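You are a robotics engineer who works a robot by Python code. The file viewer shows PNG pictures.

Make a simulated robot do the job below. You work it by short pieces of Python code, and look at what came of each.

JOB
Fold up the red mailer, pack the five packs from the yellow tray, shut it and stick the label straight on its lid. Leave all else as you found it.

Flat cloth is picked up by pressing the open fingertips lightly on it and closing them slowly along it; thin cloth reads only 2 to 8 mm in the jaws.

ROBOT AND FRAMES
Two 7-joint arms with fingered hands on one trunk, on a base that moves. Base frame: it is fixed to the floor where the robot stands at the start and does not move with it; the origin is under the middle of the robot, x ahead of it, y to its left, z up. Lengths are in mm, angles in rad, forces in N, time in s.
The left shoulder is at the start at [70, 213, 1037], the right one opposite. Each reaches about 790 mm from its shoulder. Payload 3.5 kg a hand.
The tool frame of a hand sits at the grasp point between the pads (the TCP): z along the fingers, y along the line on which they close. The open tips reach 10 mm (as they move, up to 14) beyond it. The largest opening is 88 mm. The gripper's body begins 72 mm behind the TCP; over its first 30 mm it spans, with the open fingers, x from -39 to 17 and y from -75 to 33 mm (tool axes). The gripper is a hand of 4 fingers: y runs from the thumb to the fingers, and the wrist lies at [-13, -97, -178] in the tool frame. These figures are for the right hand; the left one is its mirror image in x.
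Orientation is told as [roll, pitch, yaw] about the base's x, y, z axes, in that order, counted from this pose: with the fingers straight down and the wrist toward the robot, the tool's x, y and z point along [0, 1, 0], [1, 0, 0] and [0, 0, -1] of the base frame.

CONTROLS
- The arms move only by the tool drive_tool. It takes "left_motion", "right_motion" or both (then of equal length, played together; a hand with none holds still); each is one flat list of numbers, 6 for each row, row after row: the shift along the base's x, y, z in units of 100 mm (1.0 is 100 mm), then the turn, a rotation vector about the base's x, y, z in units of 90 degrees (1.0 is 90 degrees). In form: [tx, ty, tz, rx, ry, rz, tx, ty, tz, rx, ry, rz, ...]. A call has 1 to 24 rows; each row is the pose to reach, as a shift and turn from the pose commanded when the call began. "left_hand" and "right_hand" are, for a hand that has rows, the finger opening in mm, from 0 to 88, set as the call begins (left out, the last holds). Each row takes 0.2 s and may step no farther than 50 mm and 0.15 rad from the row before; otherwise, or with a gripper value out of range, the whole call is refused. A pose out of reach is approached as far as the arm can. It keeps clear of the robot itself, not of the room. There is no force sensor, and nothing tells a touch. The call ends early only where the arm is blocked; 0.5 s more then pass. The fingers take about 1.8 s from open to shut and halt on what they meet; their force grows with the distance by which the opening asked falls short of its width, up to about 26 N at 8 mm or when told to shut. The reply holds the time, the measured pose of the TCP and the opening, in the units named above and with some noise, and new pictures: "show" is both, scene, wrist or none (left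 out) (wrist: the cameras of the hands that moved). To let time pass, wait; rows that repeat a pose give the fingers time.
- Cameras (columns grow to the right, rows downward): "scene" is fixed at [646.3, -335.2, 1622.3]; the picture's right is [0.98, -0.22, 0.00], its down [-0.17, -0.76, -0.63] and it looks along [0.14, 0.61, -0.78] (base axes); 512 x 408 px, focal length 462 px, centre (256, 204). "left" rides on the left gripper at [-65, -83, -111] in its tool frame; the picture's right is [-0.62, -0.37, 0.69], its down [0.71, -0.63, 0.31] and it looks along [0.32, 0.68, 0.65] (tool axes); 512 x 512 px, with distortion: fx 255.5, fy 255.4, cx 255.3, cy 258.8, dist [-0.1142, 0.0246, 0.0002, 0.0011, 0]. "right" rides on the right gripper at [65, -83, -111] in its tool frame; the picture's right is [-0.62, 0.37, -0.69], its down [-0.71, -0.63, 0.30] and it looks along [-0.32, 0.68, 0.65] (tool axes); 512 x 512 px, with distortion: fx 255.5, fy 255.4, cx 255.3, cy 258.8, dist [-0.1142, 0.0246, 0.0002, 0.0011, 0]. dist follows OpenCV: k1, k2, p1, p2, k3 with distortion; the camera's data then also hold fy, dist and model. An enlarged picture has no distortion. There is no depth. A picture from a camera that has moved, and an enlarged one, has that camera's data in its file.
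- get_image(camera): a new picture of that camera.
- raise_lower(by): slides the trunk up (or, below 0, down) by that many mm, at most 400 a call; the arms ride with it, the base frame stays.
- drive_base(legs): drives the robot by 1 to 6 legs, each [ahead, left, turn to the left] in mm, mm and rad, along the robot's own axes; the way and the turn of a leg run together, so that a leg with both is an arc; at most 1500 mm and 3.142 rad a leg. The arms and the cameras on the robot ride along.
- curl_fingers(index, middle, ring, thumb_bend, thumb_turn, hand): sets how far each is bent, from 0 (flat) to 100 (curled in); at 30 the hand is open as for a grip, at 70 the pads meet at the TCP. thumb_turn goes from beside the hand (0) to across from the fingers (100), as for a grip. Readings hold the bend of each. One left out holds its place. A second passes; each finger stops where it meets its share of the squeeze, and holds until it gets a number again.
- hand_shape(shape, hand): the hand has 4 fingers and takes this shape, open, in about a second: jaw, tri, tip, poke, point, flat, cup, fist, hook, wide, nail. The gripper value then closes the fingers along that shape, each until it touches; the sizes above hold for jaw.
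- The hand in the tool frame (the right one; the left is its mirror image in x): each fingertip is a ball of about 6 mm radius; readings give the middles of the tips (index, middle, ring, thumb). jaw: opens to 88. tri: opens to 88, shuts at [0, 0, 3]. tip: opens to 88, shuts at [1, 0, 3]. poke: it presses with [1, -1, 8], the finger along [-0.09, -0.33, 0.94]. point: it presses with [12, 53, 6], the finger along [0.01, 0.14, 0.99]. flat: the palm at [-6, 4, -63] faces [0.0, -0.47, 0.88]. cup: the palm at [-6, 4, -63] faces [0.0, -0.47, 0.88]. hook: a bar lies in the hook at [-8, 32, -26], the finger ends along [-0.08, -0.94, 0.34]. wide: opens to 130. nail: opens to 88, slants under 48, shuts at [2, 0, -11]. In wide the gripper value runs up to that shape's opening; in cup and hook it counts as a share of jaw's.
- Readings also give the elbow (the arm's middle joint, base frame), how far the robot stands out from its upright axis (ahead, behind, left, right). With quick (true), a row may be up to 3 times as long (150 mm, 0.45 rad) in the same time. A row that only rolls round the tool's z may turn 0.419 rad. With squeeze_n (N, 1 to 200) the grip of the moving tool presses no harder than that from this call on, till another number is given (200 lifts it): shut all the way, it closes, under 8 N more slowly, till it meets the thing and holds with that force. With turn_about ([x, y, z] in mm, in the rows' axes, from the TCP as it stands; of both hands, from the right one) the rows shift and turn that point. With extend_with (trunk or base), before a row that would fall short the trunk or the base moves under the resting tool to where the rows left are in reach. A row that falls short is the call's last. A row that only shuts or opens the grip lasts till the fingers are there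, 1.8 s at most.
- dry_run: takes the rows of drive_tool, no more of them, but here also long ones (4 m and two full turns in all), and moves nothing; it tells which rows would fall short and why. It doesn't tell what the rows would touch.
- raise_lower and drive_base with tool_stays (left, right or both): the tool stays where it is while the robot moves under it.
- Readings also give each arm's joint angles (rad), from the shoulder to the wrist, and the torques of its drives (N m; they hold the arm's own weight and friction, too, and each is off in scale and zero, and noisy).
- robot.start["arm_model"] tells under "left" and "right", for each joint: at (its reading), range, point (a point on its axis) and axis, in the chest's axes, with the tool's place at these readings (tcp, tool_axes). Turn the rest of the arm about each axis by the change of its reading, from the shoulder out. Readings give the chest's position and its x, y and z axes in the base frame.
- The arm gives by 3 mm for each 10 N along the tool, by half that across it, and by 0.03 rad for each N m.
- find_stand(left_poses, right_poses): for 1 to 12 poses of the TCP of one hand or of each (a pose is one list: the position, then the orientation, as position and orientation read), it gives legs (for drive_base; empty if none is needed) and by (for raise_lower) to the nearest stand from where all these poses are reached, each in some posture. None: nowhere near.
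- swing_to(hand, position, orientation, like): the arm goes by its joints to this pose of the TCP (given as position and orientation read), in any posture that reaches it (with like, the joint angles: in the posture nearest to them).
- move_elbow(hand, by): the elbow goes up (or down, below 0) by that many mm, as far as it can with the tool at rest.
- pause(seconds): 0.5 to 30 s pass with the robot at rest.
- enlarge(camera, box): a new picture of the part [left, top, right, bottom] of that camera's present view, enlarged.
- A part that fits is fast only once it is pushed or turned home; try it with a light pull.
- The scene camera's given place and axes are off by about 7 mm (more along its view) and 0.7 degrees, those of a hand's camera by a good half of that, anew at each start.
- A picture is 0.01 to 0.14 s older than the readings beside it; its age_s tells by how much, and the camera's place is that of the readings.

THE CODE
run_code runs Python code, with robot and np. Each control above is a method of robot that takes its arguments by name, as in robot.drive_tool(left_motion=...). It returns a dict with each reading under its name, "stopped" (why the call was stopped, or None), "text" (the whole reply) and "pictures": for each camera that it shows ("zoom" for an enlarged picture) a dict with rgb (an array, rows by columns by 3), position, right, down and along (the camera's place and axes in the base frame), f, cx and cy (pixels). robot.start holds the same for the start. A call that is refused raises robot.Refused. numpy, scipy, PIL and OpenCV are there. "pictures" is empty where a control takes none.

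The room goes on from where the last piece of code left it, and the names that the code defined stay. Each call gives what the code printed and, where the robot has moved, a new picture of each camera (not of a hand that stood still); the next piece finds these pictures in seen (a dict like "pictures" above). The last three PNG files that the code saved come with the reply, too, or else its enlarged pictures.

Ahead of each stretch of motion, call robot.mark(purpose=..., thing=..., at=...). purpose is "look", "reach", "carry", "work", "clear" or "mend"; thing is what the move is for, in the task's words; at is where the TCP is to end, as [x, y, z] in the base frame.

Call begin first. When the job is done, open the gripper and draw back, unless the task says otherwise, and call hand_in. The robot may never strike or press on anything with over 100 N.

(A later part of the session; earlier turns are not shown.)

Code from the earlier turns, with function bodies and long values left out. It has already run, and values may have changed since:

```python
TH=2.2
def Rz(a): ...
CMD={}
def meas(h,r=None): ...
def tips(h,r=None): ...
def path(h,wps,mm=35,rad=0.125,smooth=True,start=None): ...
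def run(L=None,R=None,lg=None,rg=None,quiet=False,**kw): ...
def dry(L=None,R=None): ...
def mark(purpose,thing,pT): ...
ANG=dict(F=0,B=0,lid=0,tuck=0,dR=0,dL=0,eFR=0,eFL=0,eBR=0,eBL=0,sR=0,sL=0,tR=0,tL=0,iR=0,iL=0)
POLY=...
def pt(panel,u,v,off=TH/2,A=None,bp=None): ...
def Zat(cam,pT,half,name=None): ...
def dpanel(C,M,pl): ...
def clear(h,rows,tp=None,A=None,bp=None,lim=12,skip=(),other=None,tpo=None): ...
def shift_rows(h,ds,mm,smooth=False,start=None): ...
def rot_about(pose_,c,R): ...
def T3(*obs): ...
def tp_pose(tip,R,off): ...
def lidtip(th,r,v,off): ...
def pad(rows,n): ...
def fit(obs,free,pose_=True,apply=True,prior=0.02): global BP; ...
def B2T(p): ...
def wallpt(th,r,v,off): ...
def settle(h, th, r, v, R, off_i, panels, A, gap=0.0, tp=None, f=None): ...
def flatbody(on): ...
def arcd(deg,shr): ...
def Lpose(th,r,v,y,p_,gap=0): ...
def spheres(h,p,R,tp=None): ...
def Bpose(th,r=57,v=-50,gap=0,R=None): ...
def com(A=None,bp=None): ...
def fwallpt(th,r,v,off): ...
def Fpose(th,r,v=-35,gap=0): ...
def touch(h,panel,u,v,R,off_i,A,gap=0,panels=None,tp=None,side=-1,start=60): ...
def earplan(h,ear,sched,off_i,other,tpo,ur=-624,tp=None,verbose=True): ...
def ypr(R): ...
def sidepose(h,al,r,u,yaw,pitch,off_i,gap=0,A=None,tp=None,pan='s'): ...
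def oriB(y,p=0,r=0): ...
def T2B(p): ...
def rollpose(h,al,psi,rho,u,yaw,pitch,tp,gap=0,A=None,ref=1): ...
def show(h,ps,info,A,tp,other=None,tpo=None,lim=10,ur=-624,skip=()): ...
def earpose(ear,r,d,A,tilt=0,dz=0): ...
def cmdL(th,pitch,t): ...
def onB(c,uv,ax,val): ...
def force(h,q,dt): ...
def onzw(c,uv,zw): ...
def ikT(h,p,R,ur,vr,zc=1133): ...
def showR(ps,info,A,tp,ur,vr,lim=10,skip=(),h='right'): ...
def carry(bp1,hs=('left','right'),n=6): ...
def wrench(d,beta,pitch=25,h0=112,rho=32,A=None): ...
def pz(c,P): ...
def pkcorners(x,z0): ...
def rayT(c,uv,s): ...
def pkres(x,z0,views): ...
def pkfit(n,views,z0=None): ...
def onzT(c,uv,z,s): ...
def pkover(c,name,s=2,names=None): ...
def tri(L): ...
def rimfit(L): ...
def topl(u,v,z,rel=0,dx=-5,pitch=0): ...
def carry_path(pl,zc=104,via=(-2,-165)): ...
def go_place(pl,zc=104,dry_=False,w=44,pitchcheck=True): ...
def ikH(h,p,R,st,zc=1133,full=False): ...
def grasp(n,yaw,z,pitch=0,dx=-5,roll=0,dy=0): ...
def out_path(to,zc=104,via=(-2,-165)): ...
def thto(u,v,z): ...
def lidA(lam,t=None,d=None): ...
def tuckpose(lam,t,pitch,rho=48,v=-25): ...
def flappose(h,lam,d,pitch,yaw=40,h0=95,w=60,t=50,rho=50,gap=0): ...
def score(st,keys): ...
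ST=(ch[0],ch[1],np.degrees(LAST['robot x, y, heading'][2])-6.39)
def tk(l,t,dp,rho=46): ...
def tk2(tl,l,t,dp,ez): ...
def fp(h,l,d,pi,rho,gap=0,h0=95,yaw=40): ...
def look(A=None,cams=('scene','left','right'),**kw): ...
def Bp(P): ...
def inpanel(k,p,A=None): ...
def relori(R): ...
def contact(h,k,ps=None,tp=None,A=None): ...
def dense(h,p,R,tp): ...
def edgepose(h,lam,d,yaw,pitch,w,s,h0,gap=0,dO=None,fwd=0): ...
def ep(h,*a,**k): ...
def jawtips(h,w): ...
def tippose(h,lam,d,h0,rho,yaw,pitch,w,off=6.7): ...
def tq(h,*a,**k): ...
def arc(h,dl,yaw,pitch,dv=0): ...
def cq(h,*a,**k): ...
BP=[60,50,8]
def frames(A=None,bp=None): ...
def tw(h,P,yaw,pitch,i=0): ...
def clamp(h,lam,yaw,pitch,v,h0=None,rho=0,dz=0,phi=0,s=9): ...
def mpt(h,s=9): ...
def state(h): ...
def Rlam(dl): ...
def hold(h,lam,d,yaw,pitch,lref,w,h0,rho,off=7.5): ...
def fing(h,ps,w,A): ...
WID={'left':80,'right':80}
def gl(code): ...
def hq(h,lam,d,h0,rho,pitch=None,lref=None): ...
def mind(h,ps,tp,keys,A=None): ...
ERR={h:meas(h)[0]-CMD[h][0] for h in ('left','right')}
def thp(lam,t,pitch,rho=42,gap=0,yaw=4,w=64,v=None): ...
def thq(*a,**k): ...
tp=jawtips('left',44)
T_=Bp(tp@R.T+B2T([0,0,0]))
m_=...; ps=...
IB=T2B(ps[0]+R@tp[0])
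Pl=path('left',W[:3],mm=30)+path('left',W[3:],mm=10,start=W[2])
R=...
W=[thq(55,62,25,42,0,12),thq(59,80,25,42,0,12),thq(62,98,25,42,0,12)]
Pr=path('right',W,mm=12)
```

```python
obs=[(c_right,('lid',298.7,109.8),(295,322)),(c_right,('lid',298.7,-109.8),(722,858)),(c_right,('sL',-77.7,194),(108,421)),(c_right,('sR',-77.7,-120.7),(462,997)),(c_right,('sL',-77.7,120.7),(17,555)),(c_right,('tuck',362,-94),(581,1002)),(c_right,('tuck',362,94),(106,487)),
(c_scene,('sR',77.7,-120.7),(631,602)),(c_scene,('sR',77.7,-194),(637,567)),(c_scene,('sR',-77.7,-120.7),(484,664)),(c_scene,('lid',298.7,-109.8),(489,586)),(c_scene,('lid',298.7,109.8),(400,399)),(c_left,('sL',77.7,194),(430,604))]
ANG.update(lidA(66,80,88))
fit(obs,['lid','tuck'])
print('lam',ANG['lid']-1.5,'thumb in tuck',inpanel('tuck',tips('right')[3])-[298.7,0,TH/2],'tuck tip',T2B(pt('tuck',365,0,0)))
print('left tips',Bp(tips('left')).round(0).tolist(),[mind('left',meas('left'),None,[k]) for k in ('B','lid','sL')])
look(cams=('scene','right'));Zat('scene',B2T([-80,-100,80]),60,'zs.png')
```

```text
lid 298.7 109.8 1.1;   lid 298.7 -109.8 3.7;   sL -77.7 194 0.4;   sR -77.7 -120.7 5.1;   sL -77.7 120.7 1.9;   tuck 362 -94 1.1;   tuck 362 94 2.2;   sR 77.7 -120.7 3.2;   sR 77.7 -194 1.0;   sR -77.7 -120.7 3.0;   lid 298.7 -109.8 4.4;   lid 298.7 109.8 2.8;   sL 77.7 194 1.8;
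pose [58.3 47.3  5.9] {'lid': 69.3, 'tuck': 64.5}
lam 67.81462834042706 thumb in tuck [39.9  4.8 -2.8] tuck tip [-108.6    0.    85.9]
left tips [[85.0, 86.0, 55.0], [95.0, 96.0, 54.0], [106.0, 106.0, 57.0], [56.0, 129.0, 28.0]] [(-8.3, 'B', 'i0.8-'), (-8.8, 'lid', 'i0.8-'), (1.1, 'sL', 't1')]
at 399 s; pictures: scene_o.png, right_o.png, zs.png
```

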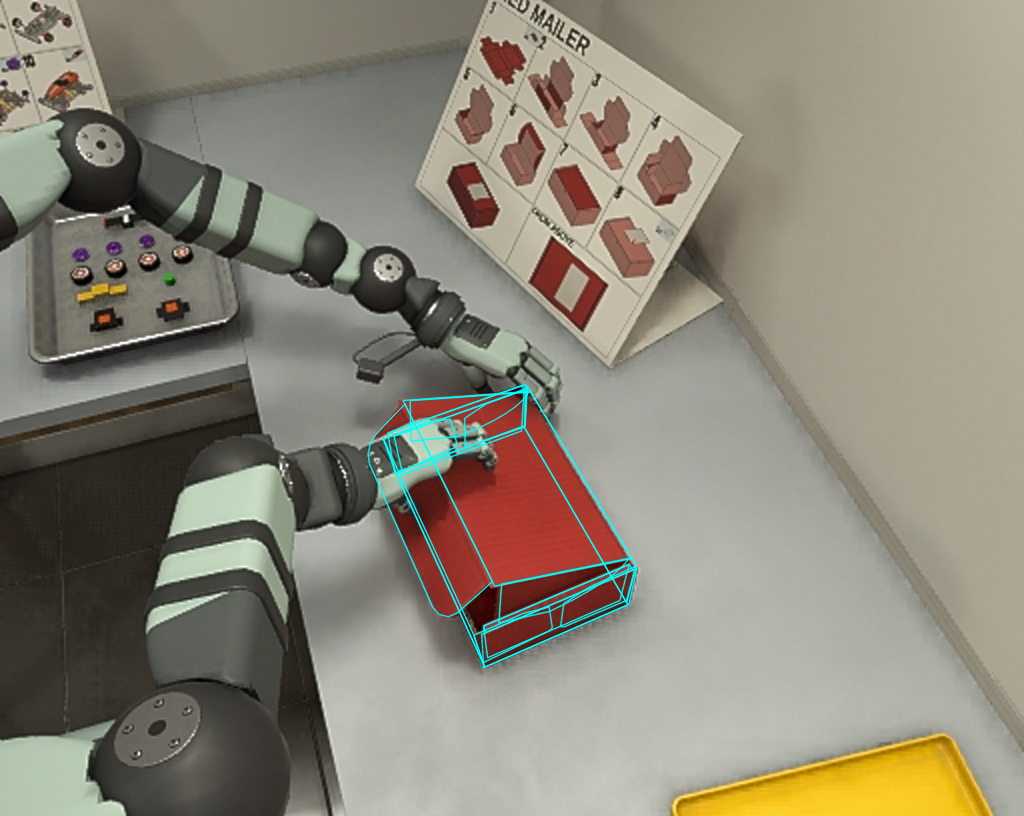

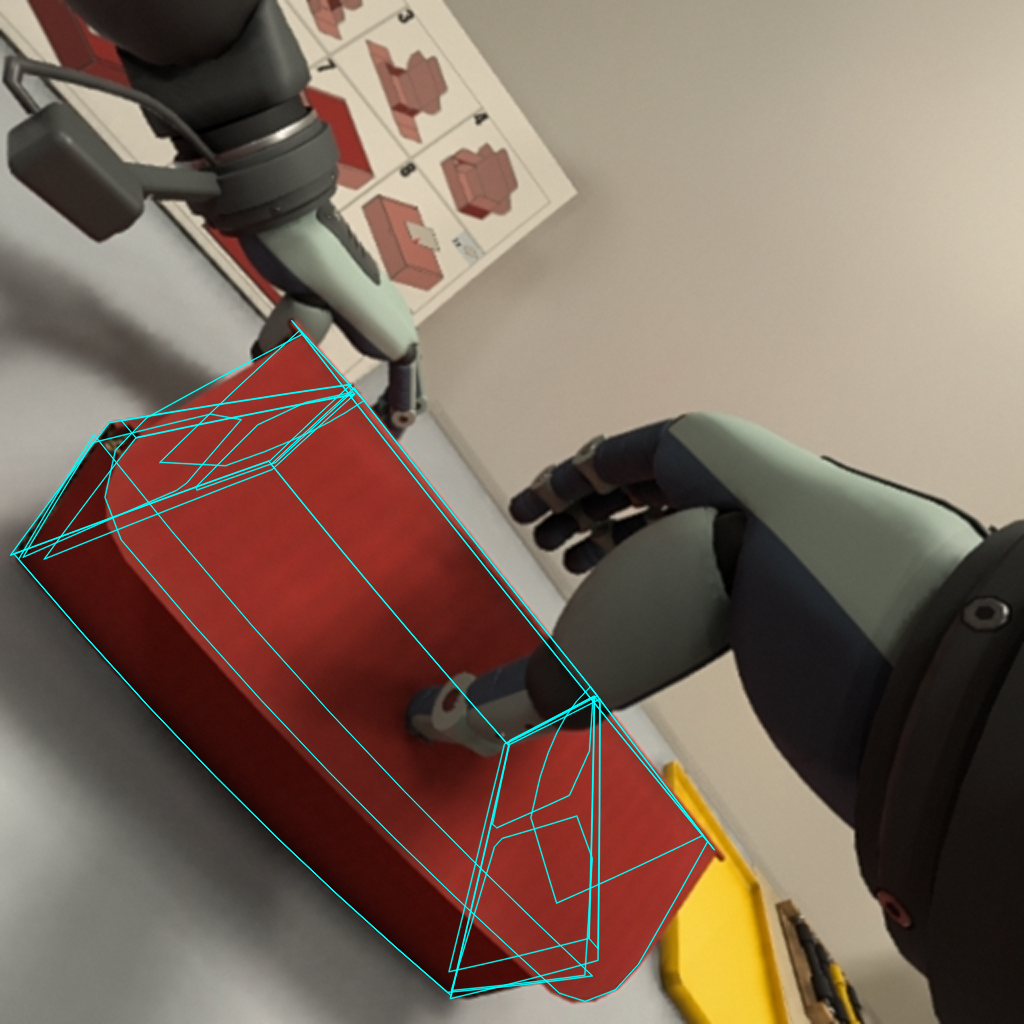

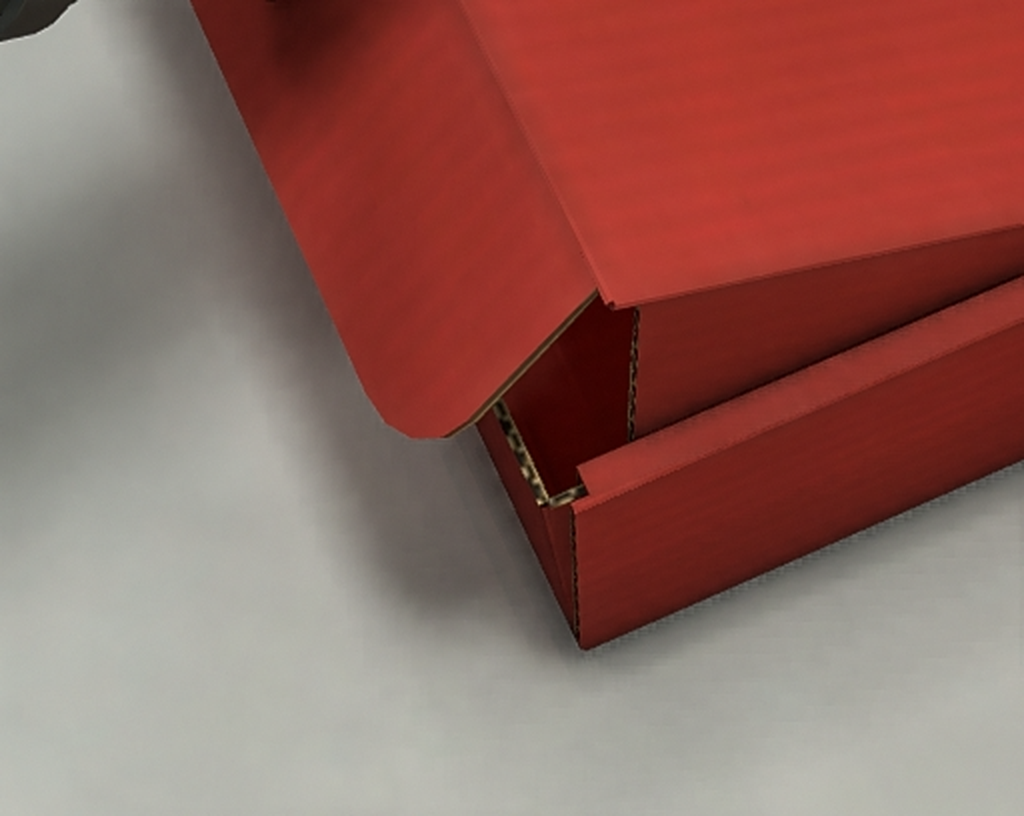

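```python
ERR['right']=meas('right')[0]-CMD['right'][0]
print('thumb now',T2B(tips('right')[3]).round(1))
for w in [(67,68),(63,84),(61,99)]:
    ps=thp(*w,25,40,0,10.3,v=5);print(w,T2B(ps[0]+ps[1]@jawtips('right',64)[3]).round(1),'tip',T2B(pt('tuck',365,0,0,lidA(*w))).round(1))
W=[thq(63.5,82,25,40,0,10.3,v=6),thq(61,98,25,40,0,10.3,v=7)]
Pr=path('right',W,mm=6);print(len(Pr))
mark('work','tuck of the red mailer lid',Pr[-1][0])
run(R=Pr)
ANG.update(lidA(61,98,88));look(cams=('scene','right'));Zat('scene',B2T([-80,-100,80]),60,'zs.png')
```

```text
thumb now [-91.    4.8 105.8]
(67, 68) [-92.3   5.  109.5] tip [-105.6    0.    85.6]
(63, 84) [-82.4   5.  112.5] tip [-90.5   0.   86.3]
(61, 99) [-72.6   5.  111.5] tip [-74.6   0.   84.2]
3
right p [ 15.7  54.9 127.1] err [-2.5  1.6  2.4] aerr 0.5 w 64.8 q [1.71, 0.13, 1.24, 1.66, 0.75, 0.88, -0.56]
   tips [[48.7, 70.1, 141.0], [52.4, 55.8, 140.9], [55.2, 42.7, 143.6], [-18.7, 42.2, 108.2]] bend [41.0, 41.0, 41.0, 40.0, 100.0]
at 401 s; pictures: scene, right, scene_o.png, right_o.png, zs.png
```

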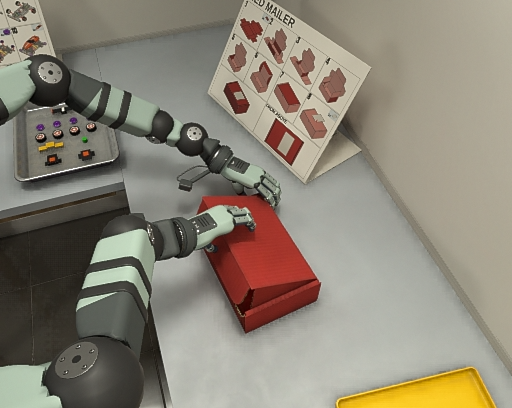

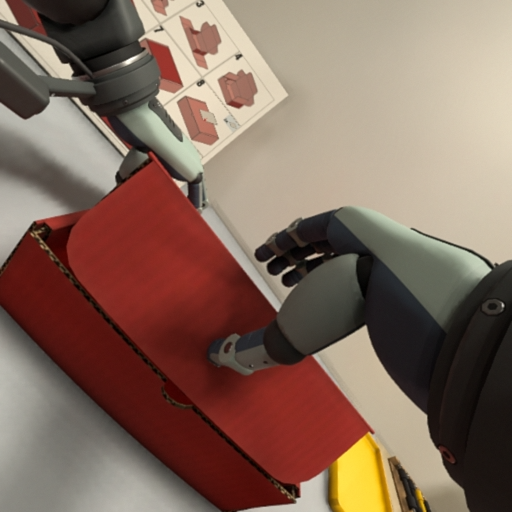

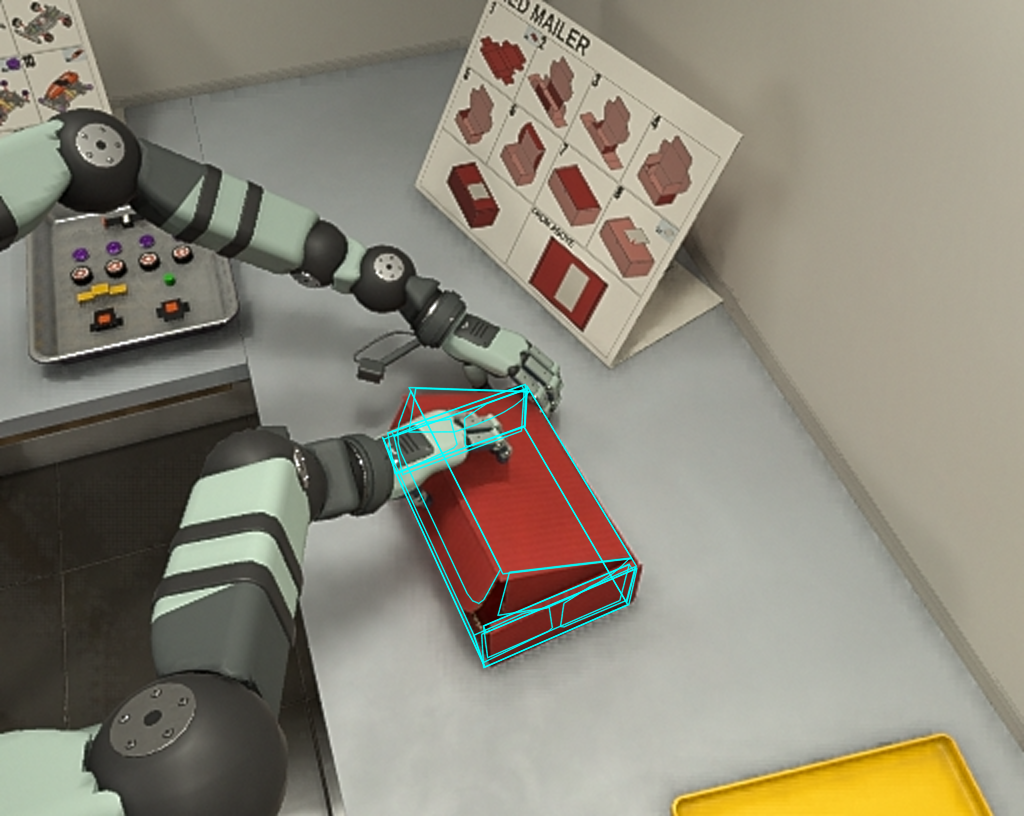

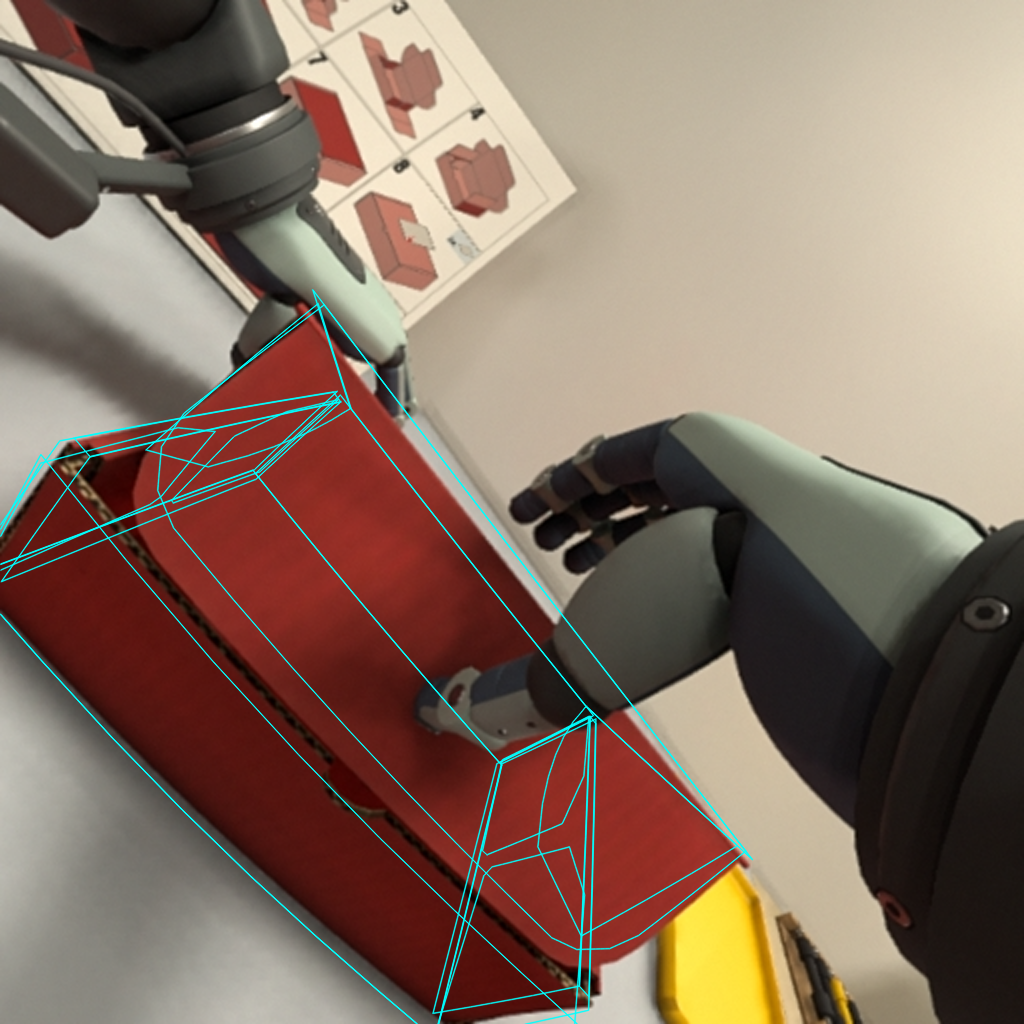

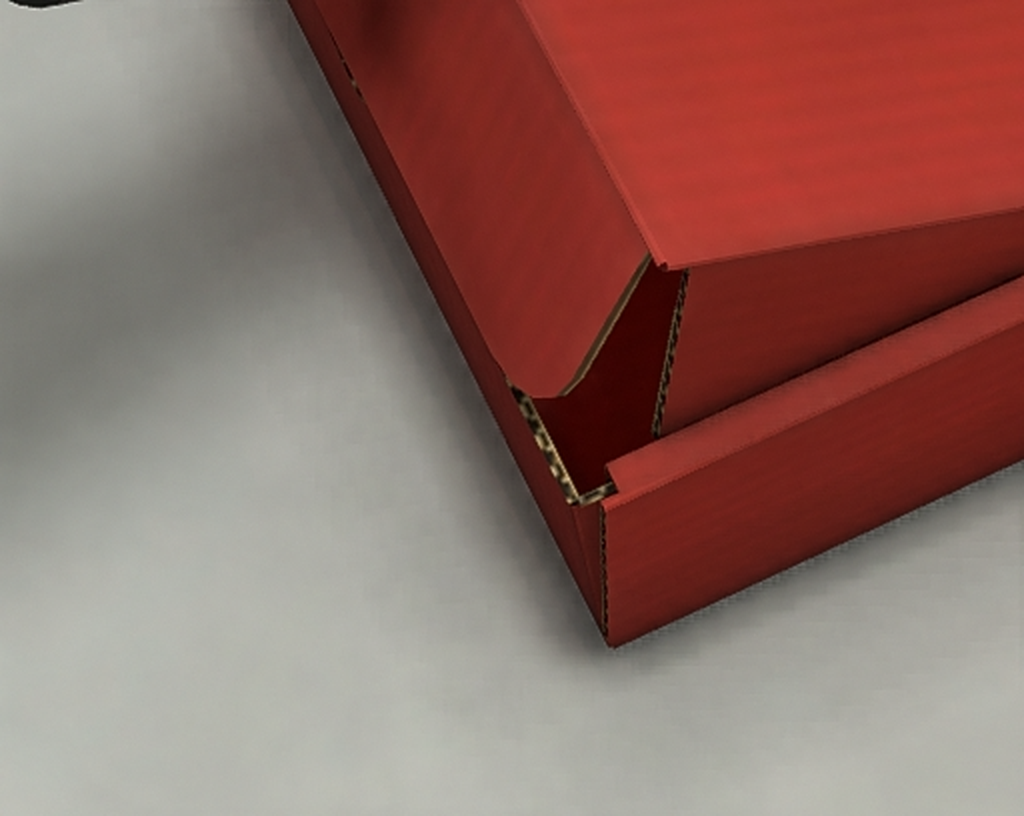

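```python
obs=[(c_right,('lid',298.7,109.8),(300,303)),(c_right,('lid',298.7,-109.8),(748,865)),(c_right,('sL',-77.7,194),(68,441)),(c_right,('sR',-77.7,-120.7),(446,1020)),(c_right,('sR',-77.7,-194),(599,995)),(c_right,('tuck',362,94),(134,487)),(c_right,('tuck',362,-94),(574,966)),
(c_scene,('sR',77.7,-120.7),(635,600)),(c_scene,('sR',77.7,-194),(641,564)),(c_scene,('sR',-77.7,-120.7),(488,663)),(c_scene,('lid',298.7,-109.8),(502,577)),(c_scene,('lid',298.7,109.8),(405,392))]
ANG.update(lidA(64,87,88))
fit(obs,['lid','tuck'])
print('lam',ANG['lid']-1.5,'thumb in tuck',inpanel('tuck',tips('right')[3])-[298.7,0,TH/2],'tuck tip',T2B(pt('tuck',365,0,0)),'thumb',T2B(tips('right')[3]))
print('left tips',Bp(tips('left')).round(0).tolist())
look(cams=('right',),panels=['tuck','F','lid']);Zat('right',B2T([-82,85,76]),30,'zr.png');Zat('right',B2T([-82,-85,76]),36,'zr2.png')
```

```text
lid 298.7 109.8 0.2;   lid 298.7 -109.8 3.6;   sL -77.7 194 0.8;   sR -77.7 -120.7 3.8;   sR -77.7 -194 3.1;   tuck 362 94 4.4;   tuck 362 -94 0.1;   sR 77.7 -120.7 2.7;   sR 77.7 -194 0.5;   sR -77.7 -120.7 2.6;   lid 298.7 -109.8 3.4;   lid 298.7 109.8 3.0;
pose [61.4 48.1  7. ] {'lid': 64.5, 'tuck': 89.2}
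lam 62.967646992613425 thumb in tuck [41.9  3.9 -7.1] tuck tip [-85.2   0.   83.3] thumb [-80.2   3.9 108.2]
left tips [[84.0, 84.0, 54.0], [94.0, 93.0, 53.0], [105.0, 103.0, 56.0], [55.0, 126.0, 28.0]]
at 401 s; pictures: right_o.png, zr.png, zr2.png
```

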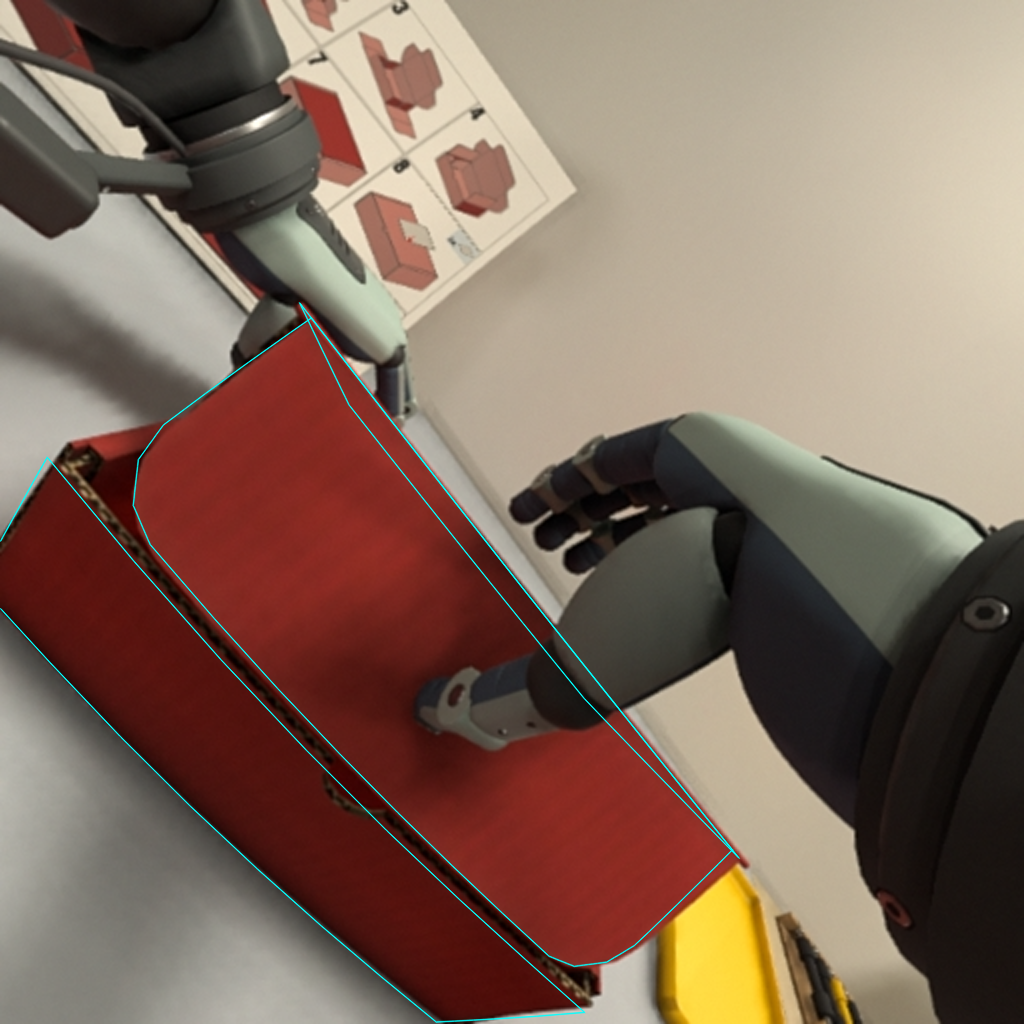

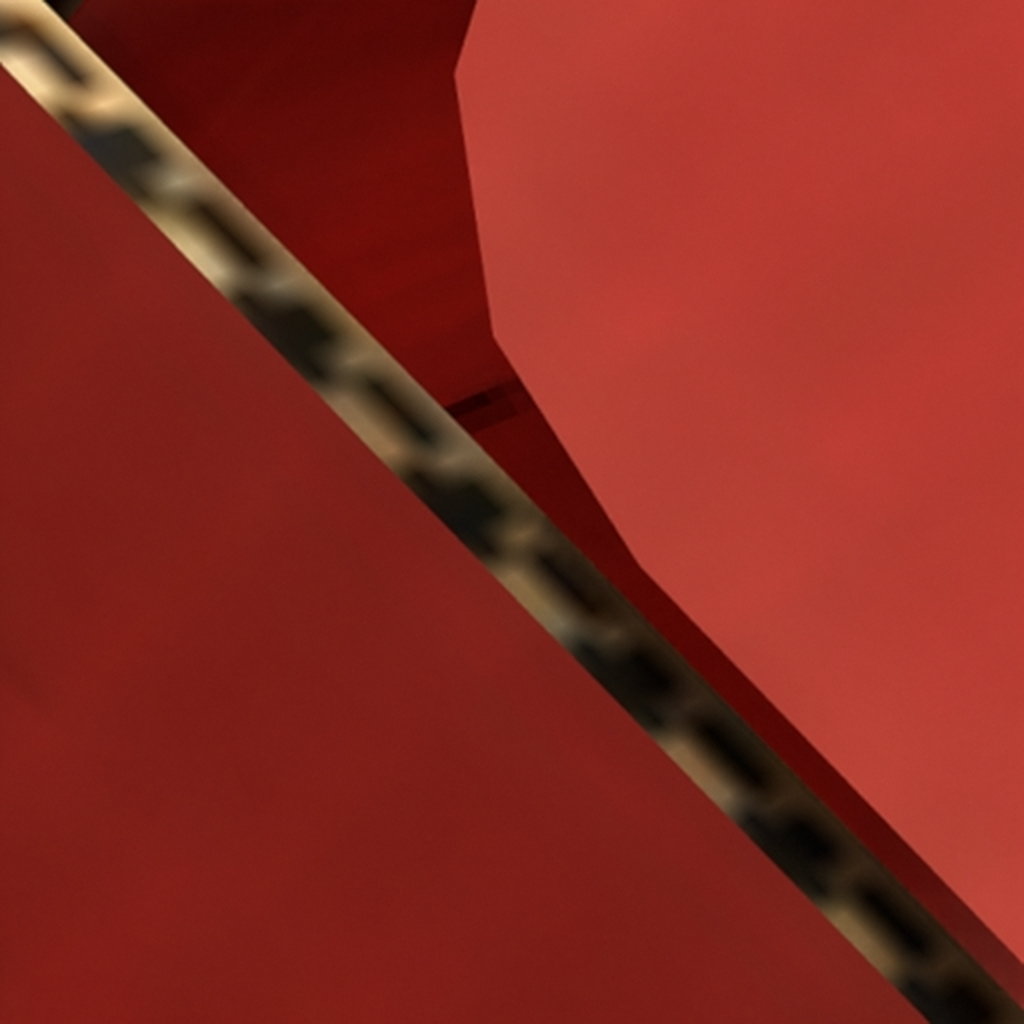

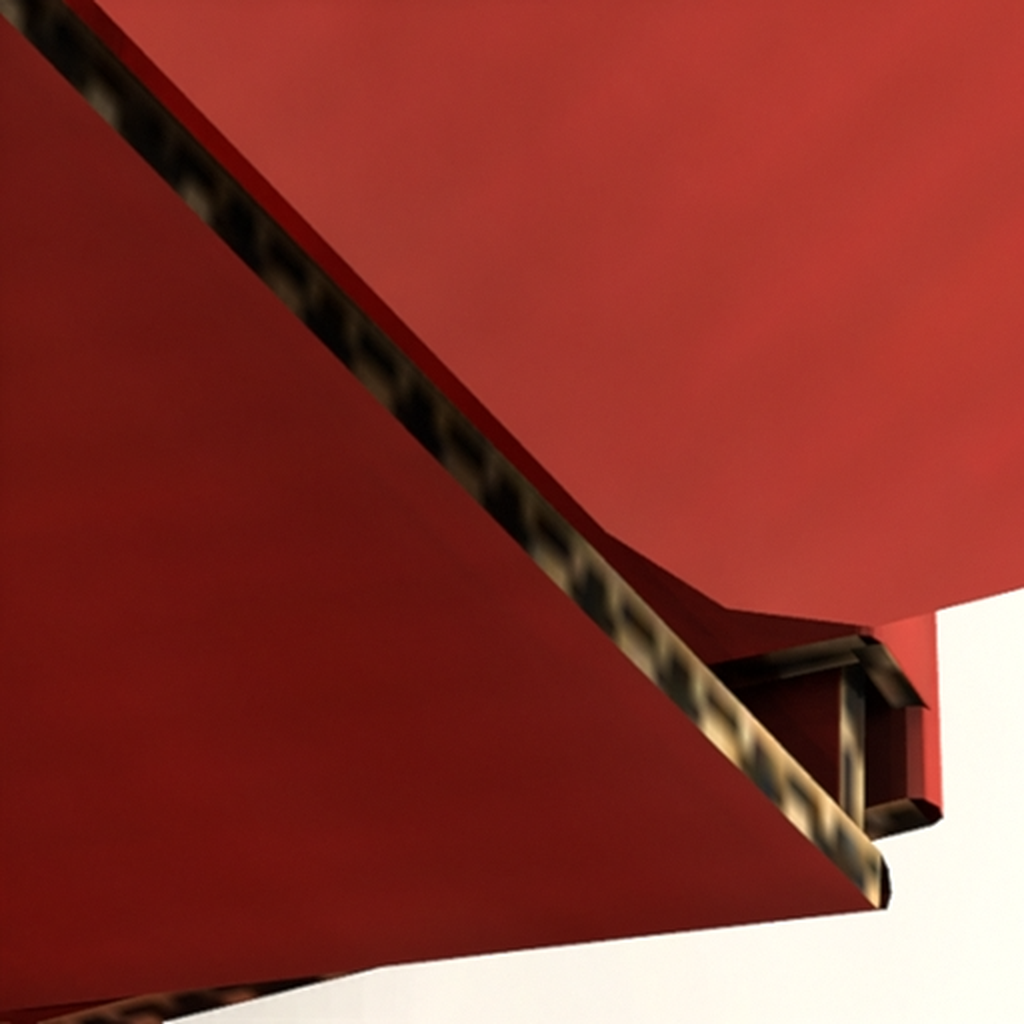

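```python
Pr=path('right',[(CMD['right'][0]+Rz(BP[2])@[9,1.5,-3.5],CMD['right'][1])],mm=5)
mark('work','tuck of the red mailer lid',Pr[-1][0])
run(R=Pr)
ANG.update(lidA(63,99,88));look(cams=('scene','right'),panels=['tuck','F','lid','sR']);Zat('scene',B2T([-80,-100,80]),60,'zs.png')
```

```text
right p [ 24.6  58.9 125.4] err [-2.3  3.1  4.2] aerr 0.4 w 63.7 q [1.71, 0.11, 1.22, 1.61, 0.71, 0.86, -0.59]
   tips [[57.6, 74.1, 139.3], [61.3, 59.8, 139.3], [64.1, 46.8, 142.0], [-7.2, 50.1, 107.2]] bend [41.0, 41.0, 41.0, 41.0, 98.0]
at 401 s; pictures: scene, right, scene_o.png, right_o.png, zs.png
```

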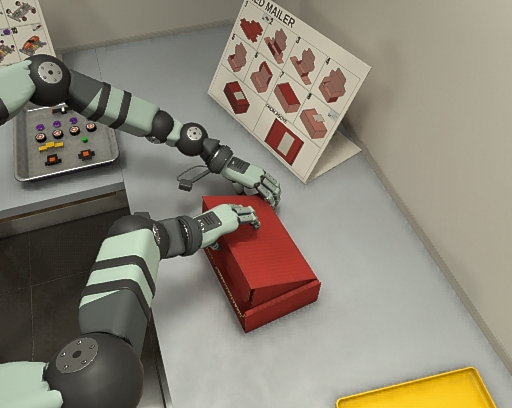

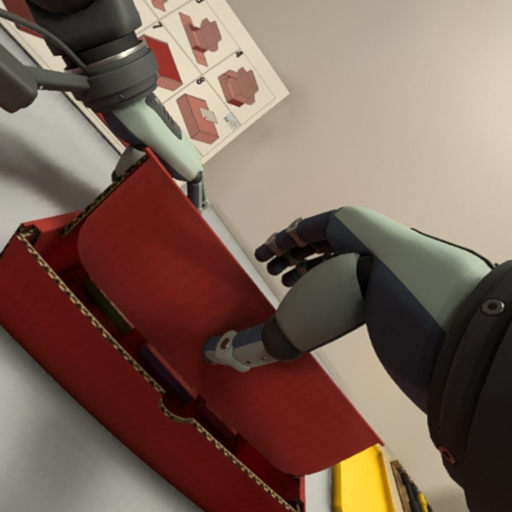

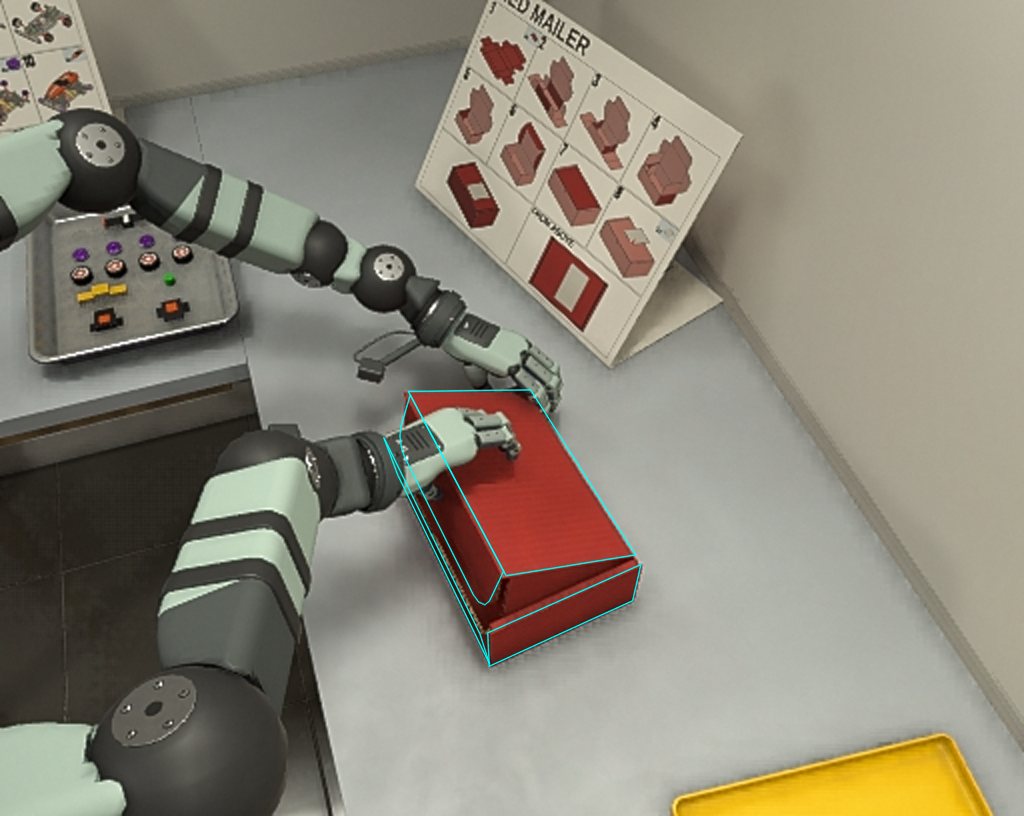

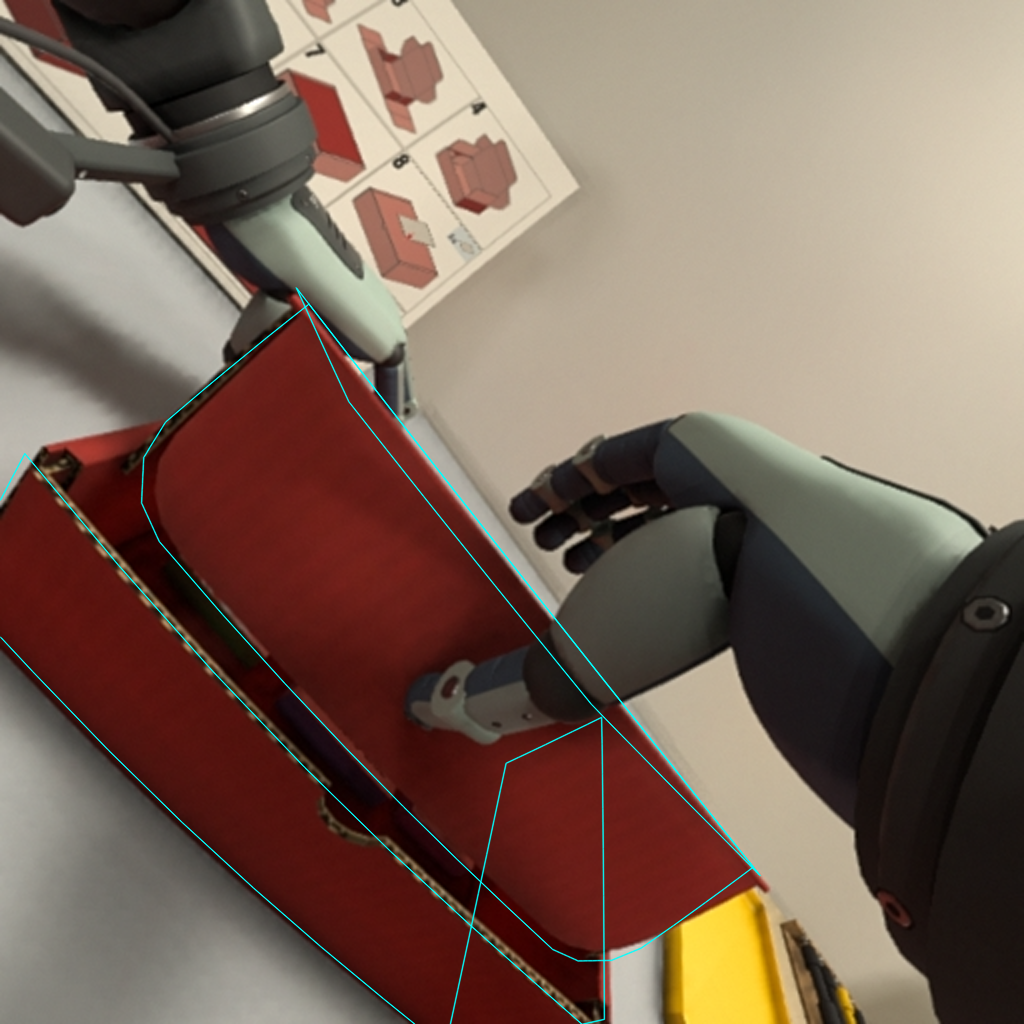

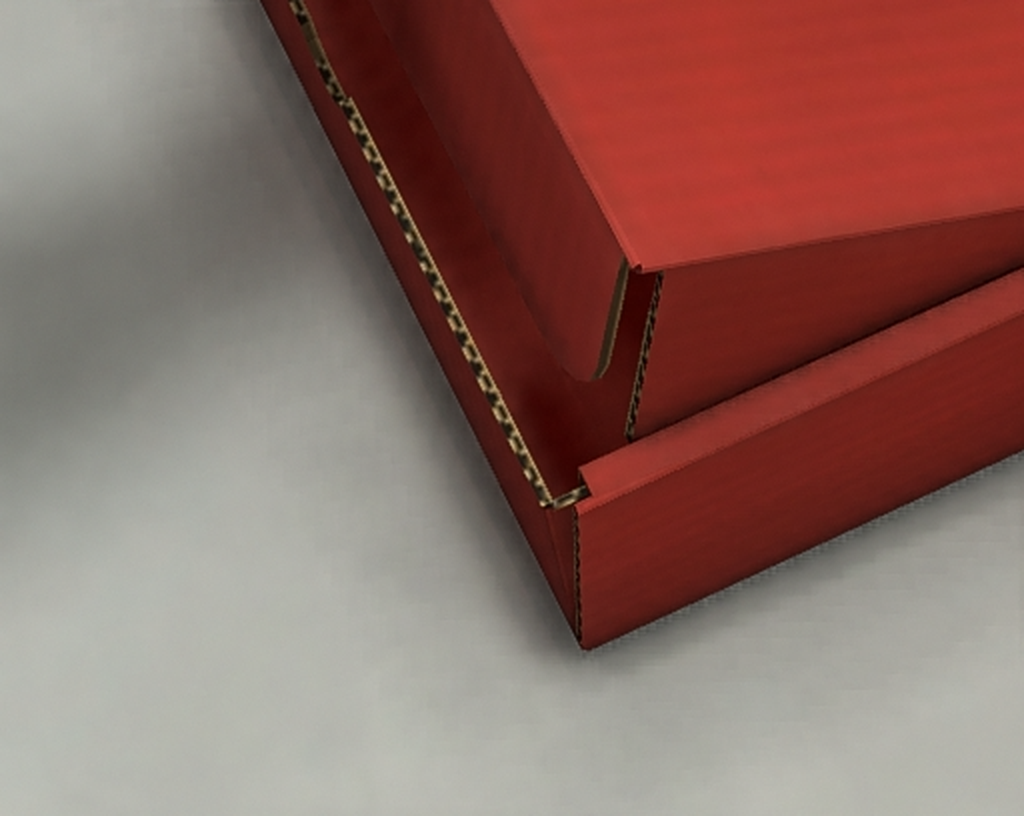

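```python
ERR['right']=meas('right')[0]-CMD['right'][0];tp=jawtips('right',64)
TH0=T2B(meas('right')[0]+meas('right')[1]@tp[3]);print('model thumb',TH0,'read',T2B(tips('right')[3]),relori(meas('right')[1]))
def tb(P,pitch,yaw=10.3): return tp_pose(B2T(P),oriB(yaw,pitch),tp[3])
Wt=[((-72,7,96),25),((-76,6,85),24),((-79,5,84),15),((-83,3,83),7),((-87,2,83),1),((-87,2,81),0)]
for P_,pi in Wt:
    ps=tb(P_,pi);T_=Bp(tp@ps[1].T+ps[0])
    for lam in np.arange(60,96,0.25):
        if min(-(inpanel('lid',B2T(t_),lidA(lam))[2]-TH/2) for t_ in T_[:3])>=7.5: break
    print(P_,pi,ikH('right',*ps,ST,1130),T_[:3].round(0).tolist(),'lid pushed to',lam)
Pr=path('right',[(tb(*w)[0]-ERR['right'],tb(*w)[1]) for w in Wt],mm=7,rad=0.07);dry(R=Pr)
clear('right',Pr,tp,lim=40,skip=tuple(POLY),other=meas('left'))
```

```text
model thumb [-69.    9.5 107.9] read [-67.8  10.3 107.2] (np.float64(8.907997591968002), np.float64(24.63818461473575))
(-72, 7, 96) 25 0/0.27 [[-4.0, 24.0, 128.0], [-2.0, 11.0, 127.0], [-1.0, -3.0, 130.0]] lid pushed to 61.75
(-76, 6, 85) 24 0/0.28 [[-8.0, 23.0, 115.0], [-5.0, 10.0, 115.0], [-4.0, -4.0, 118.0]] lid pushed to 69.25
(-79, 5, 84) 15 0/0.26 [[-7.0, 23.0, 103.0], [-4.0, 9.0, 102.0], [-3.0, -5.0, 106.0]] lid pushed to 76.25
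(-83, 3, 83) 7 0/0.24 [[-9.0, 22.0, 91.0], [-6.0, 8.0, 91.0], [-4.0, -6.0, 94.0]] lid pushed to 84.25
(-87, 2, 83) 1 0/0.23 [[-13.0, 21.0, 83.0], [-10.0, 7.0, 83.0], [-8.0, -7.0, 86.0]] lid pushed to 89.5
(-87, 2, 81) 0 0/0.22 [[-13.0, 21.0, 80.0], [-10.0, 7.0, 79.0], [-8.0, -7.0, 83.0]] lid pushed to 91.75
10 rows: every row is in reach
right fingertips at the last pose, as now bent (base frame): [[737.0, 162.0, 861.0], [743.0, 149.0, 861.0], [748.0, 136.0, 864.0], [669.0, 128.0, 860.0]]
right 10 rows; near: {}
at 401 s; pictures: scene
```

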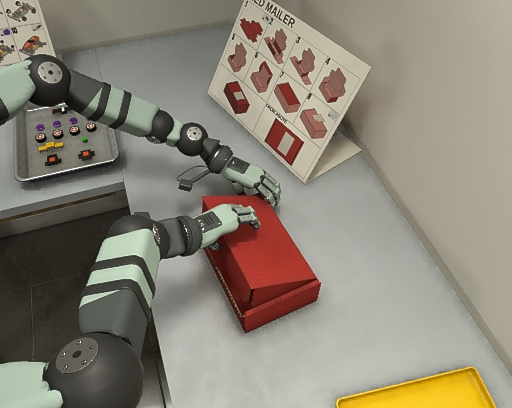

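```python
def tbq(*a): ps=tb(*a);return (ps[0]-ERR['right'],ps[1])
Pr=path('right',[tbq(*w) for w in Wt[:3]],mm=7,rad=0.07)
mark('work','lid of the red mailer',Pr[-1][0])
run(R=Pr)
ANG.update(lidA(76.5,93,88));look(cams=('scene','right'),panels=['tuck','F','lid','sR']);Zat('scene',B2T([-80,-100,80]),60,'zs.png')
```

```text
right p [19.6 55.5 97.4] err [-0.2  4.2  6.1] aerr 0.5 w 66.6 q [1.68, 0.1, 1.25, 1.52, 0.78, 0.68, -0.61]
   tips [[55.0, 72.0, 104.2], [59.4, 58.5, 105.6], [61.4, 44.8, 108.2], [-16.2, 44.9, 83.5]] bend [40.0, 40.0, 41.0, 40.0, 98.0]
at 403 s; pictures: scene, right, scene_o.png, right_o.png, zs.png
```

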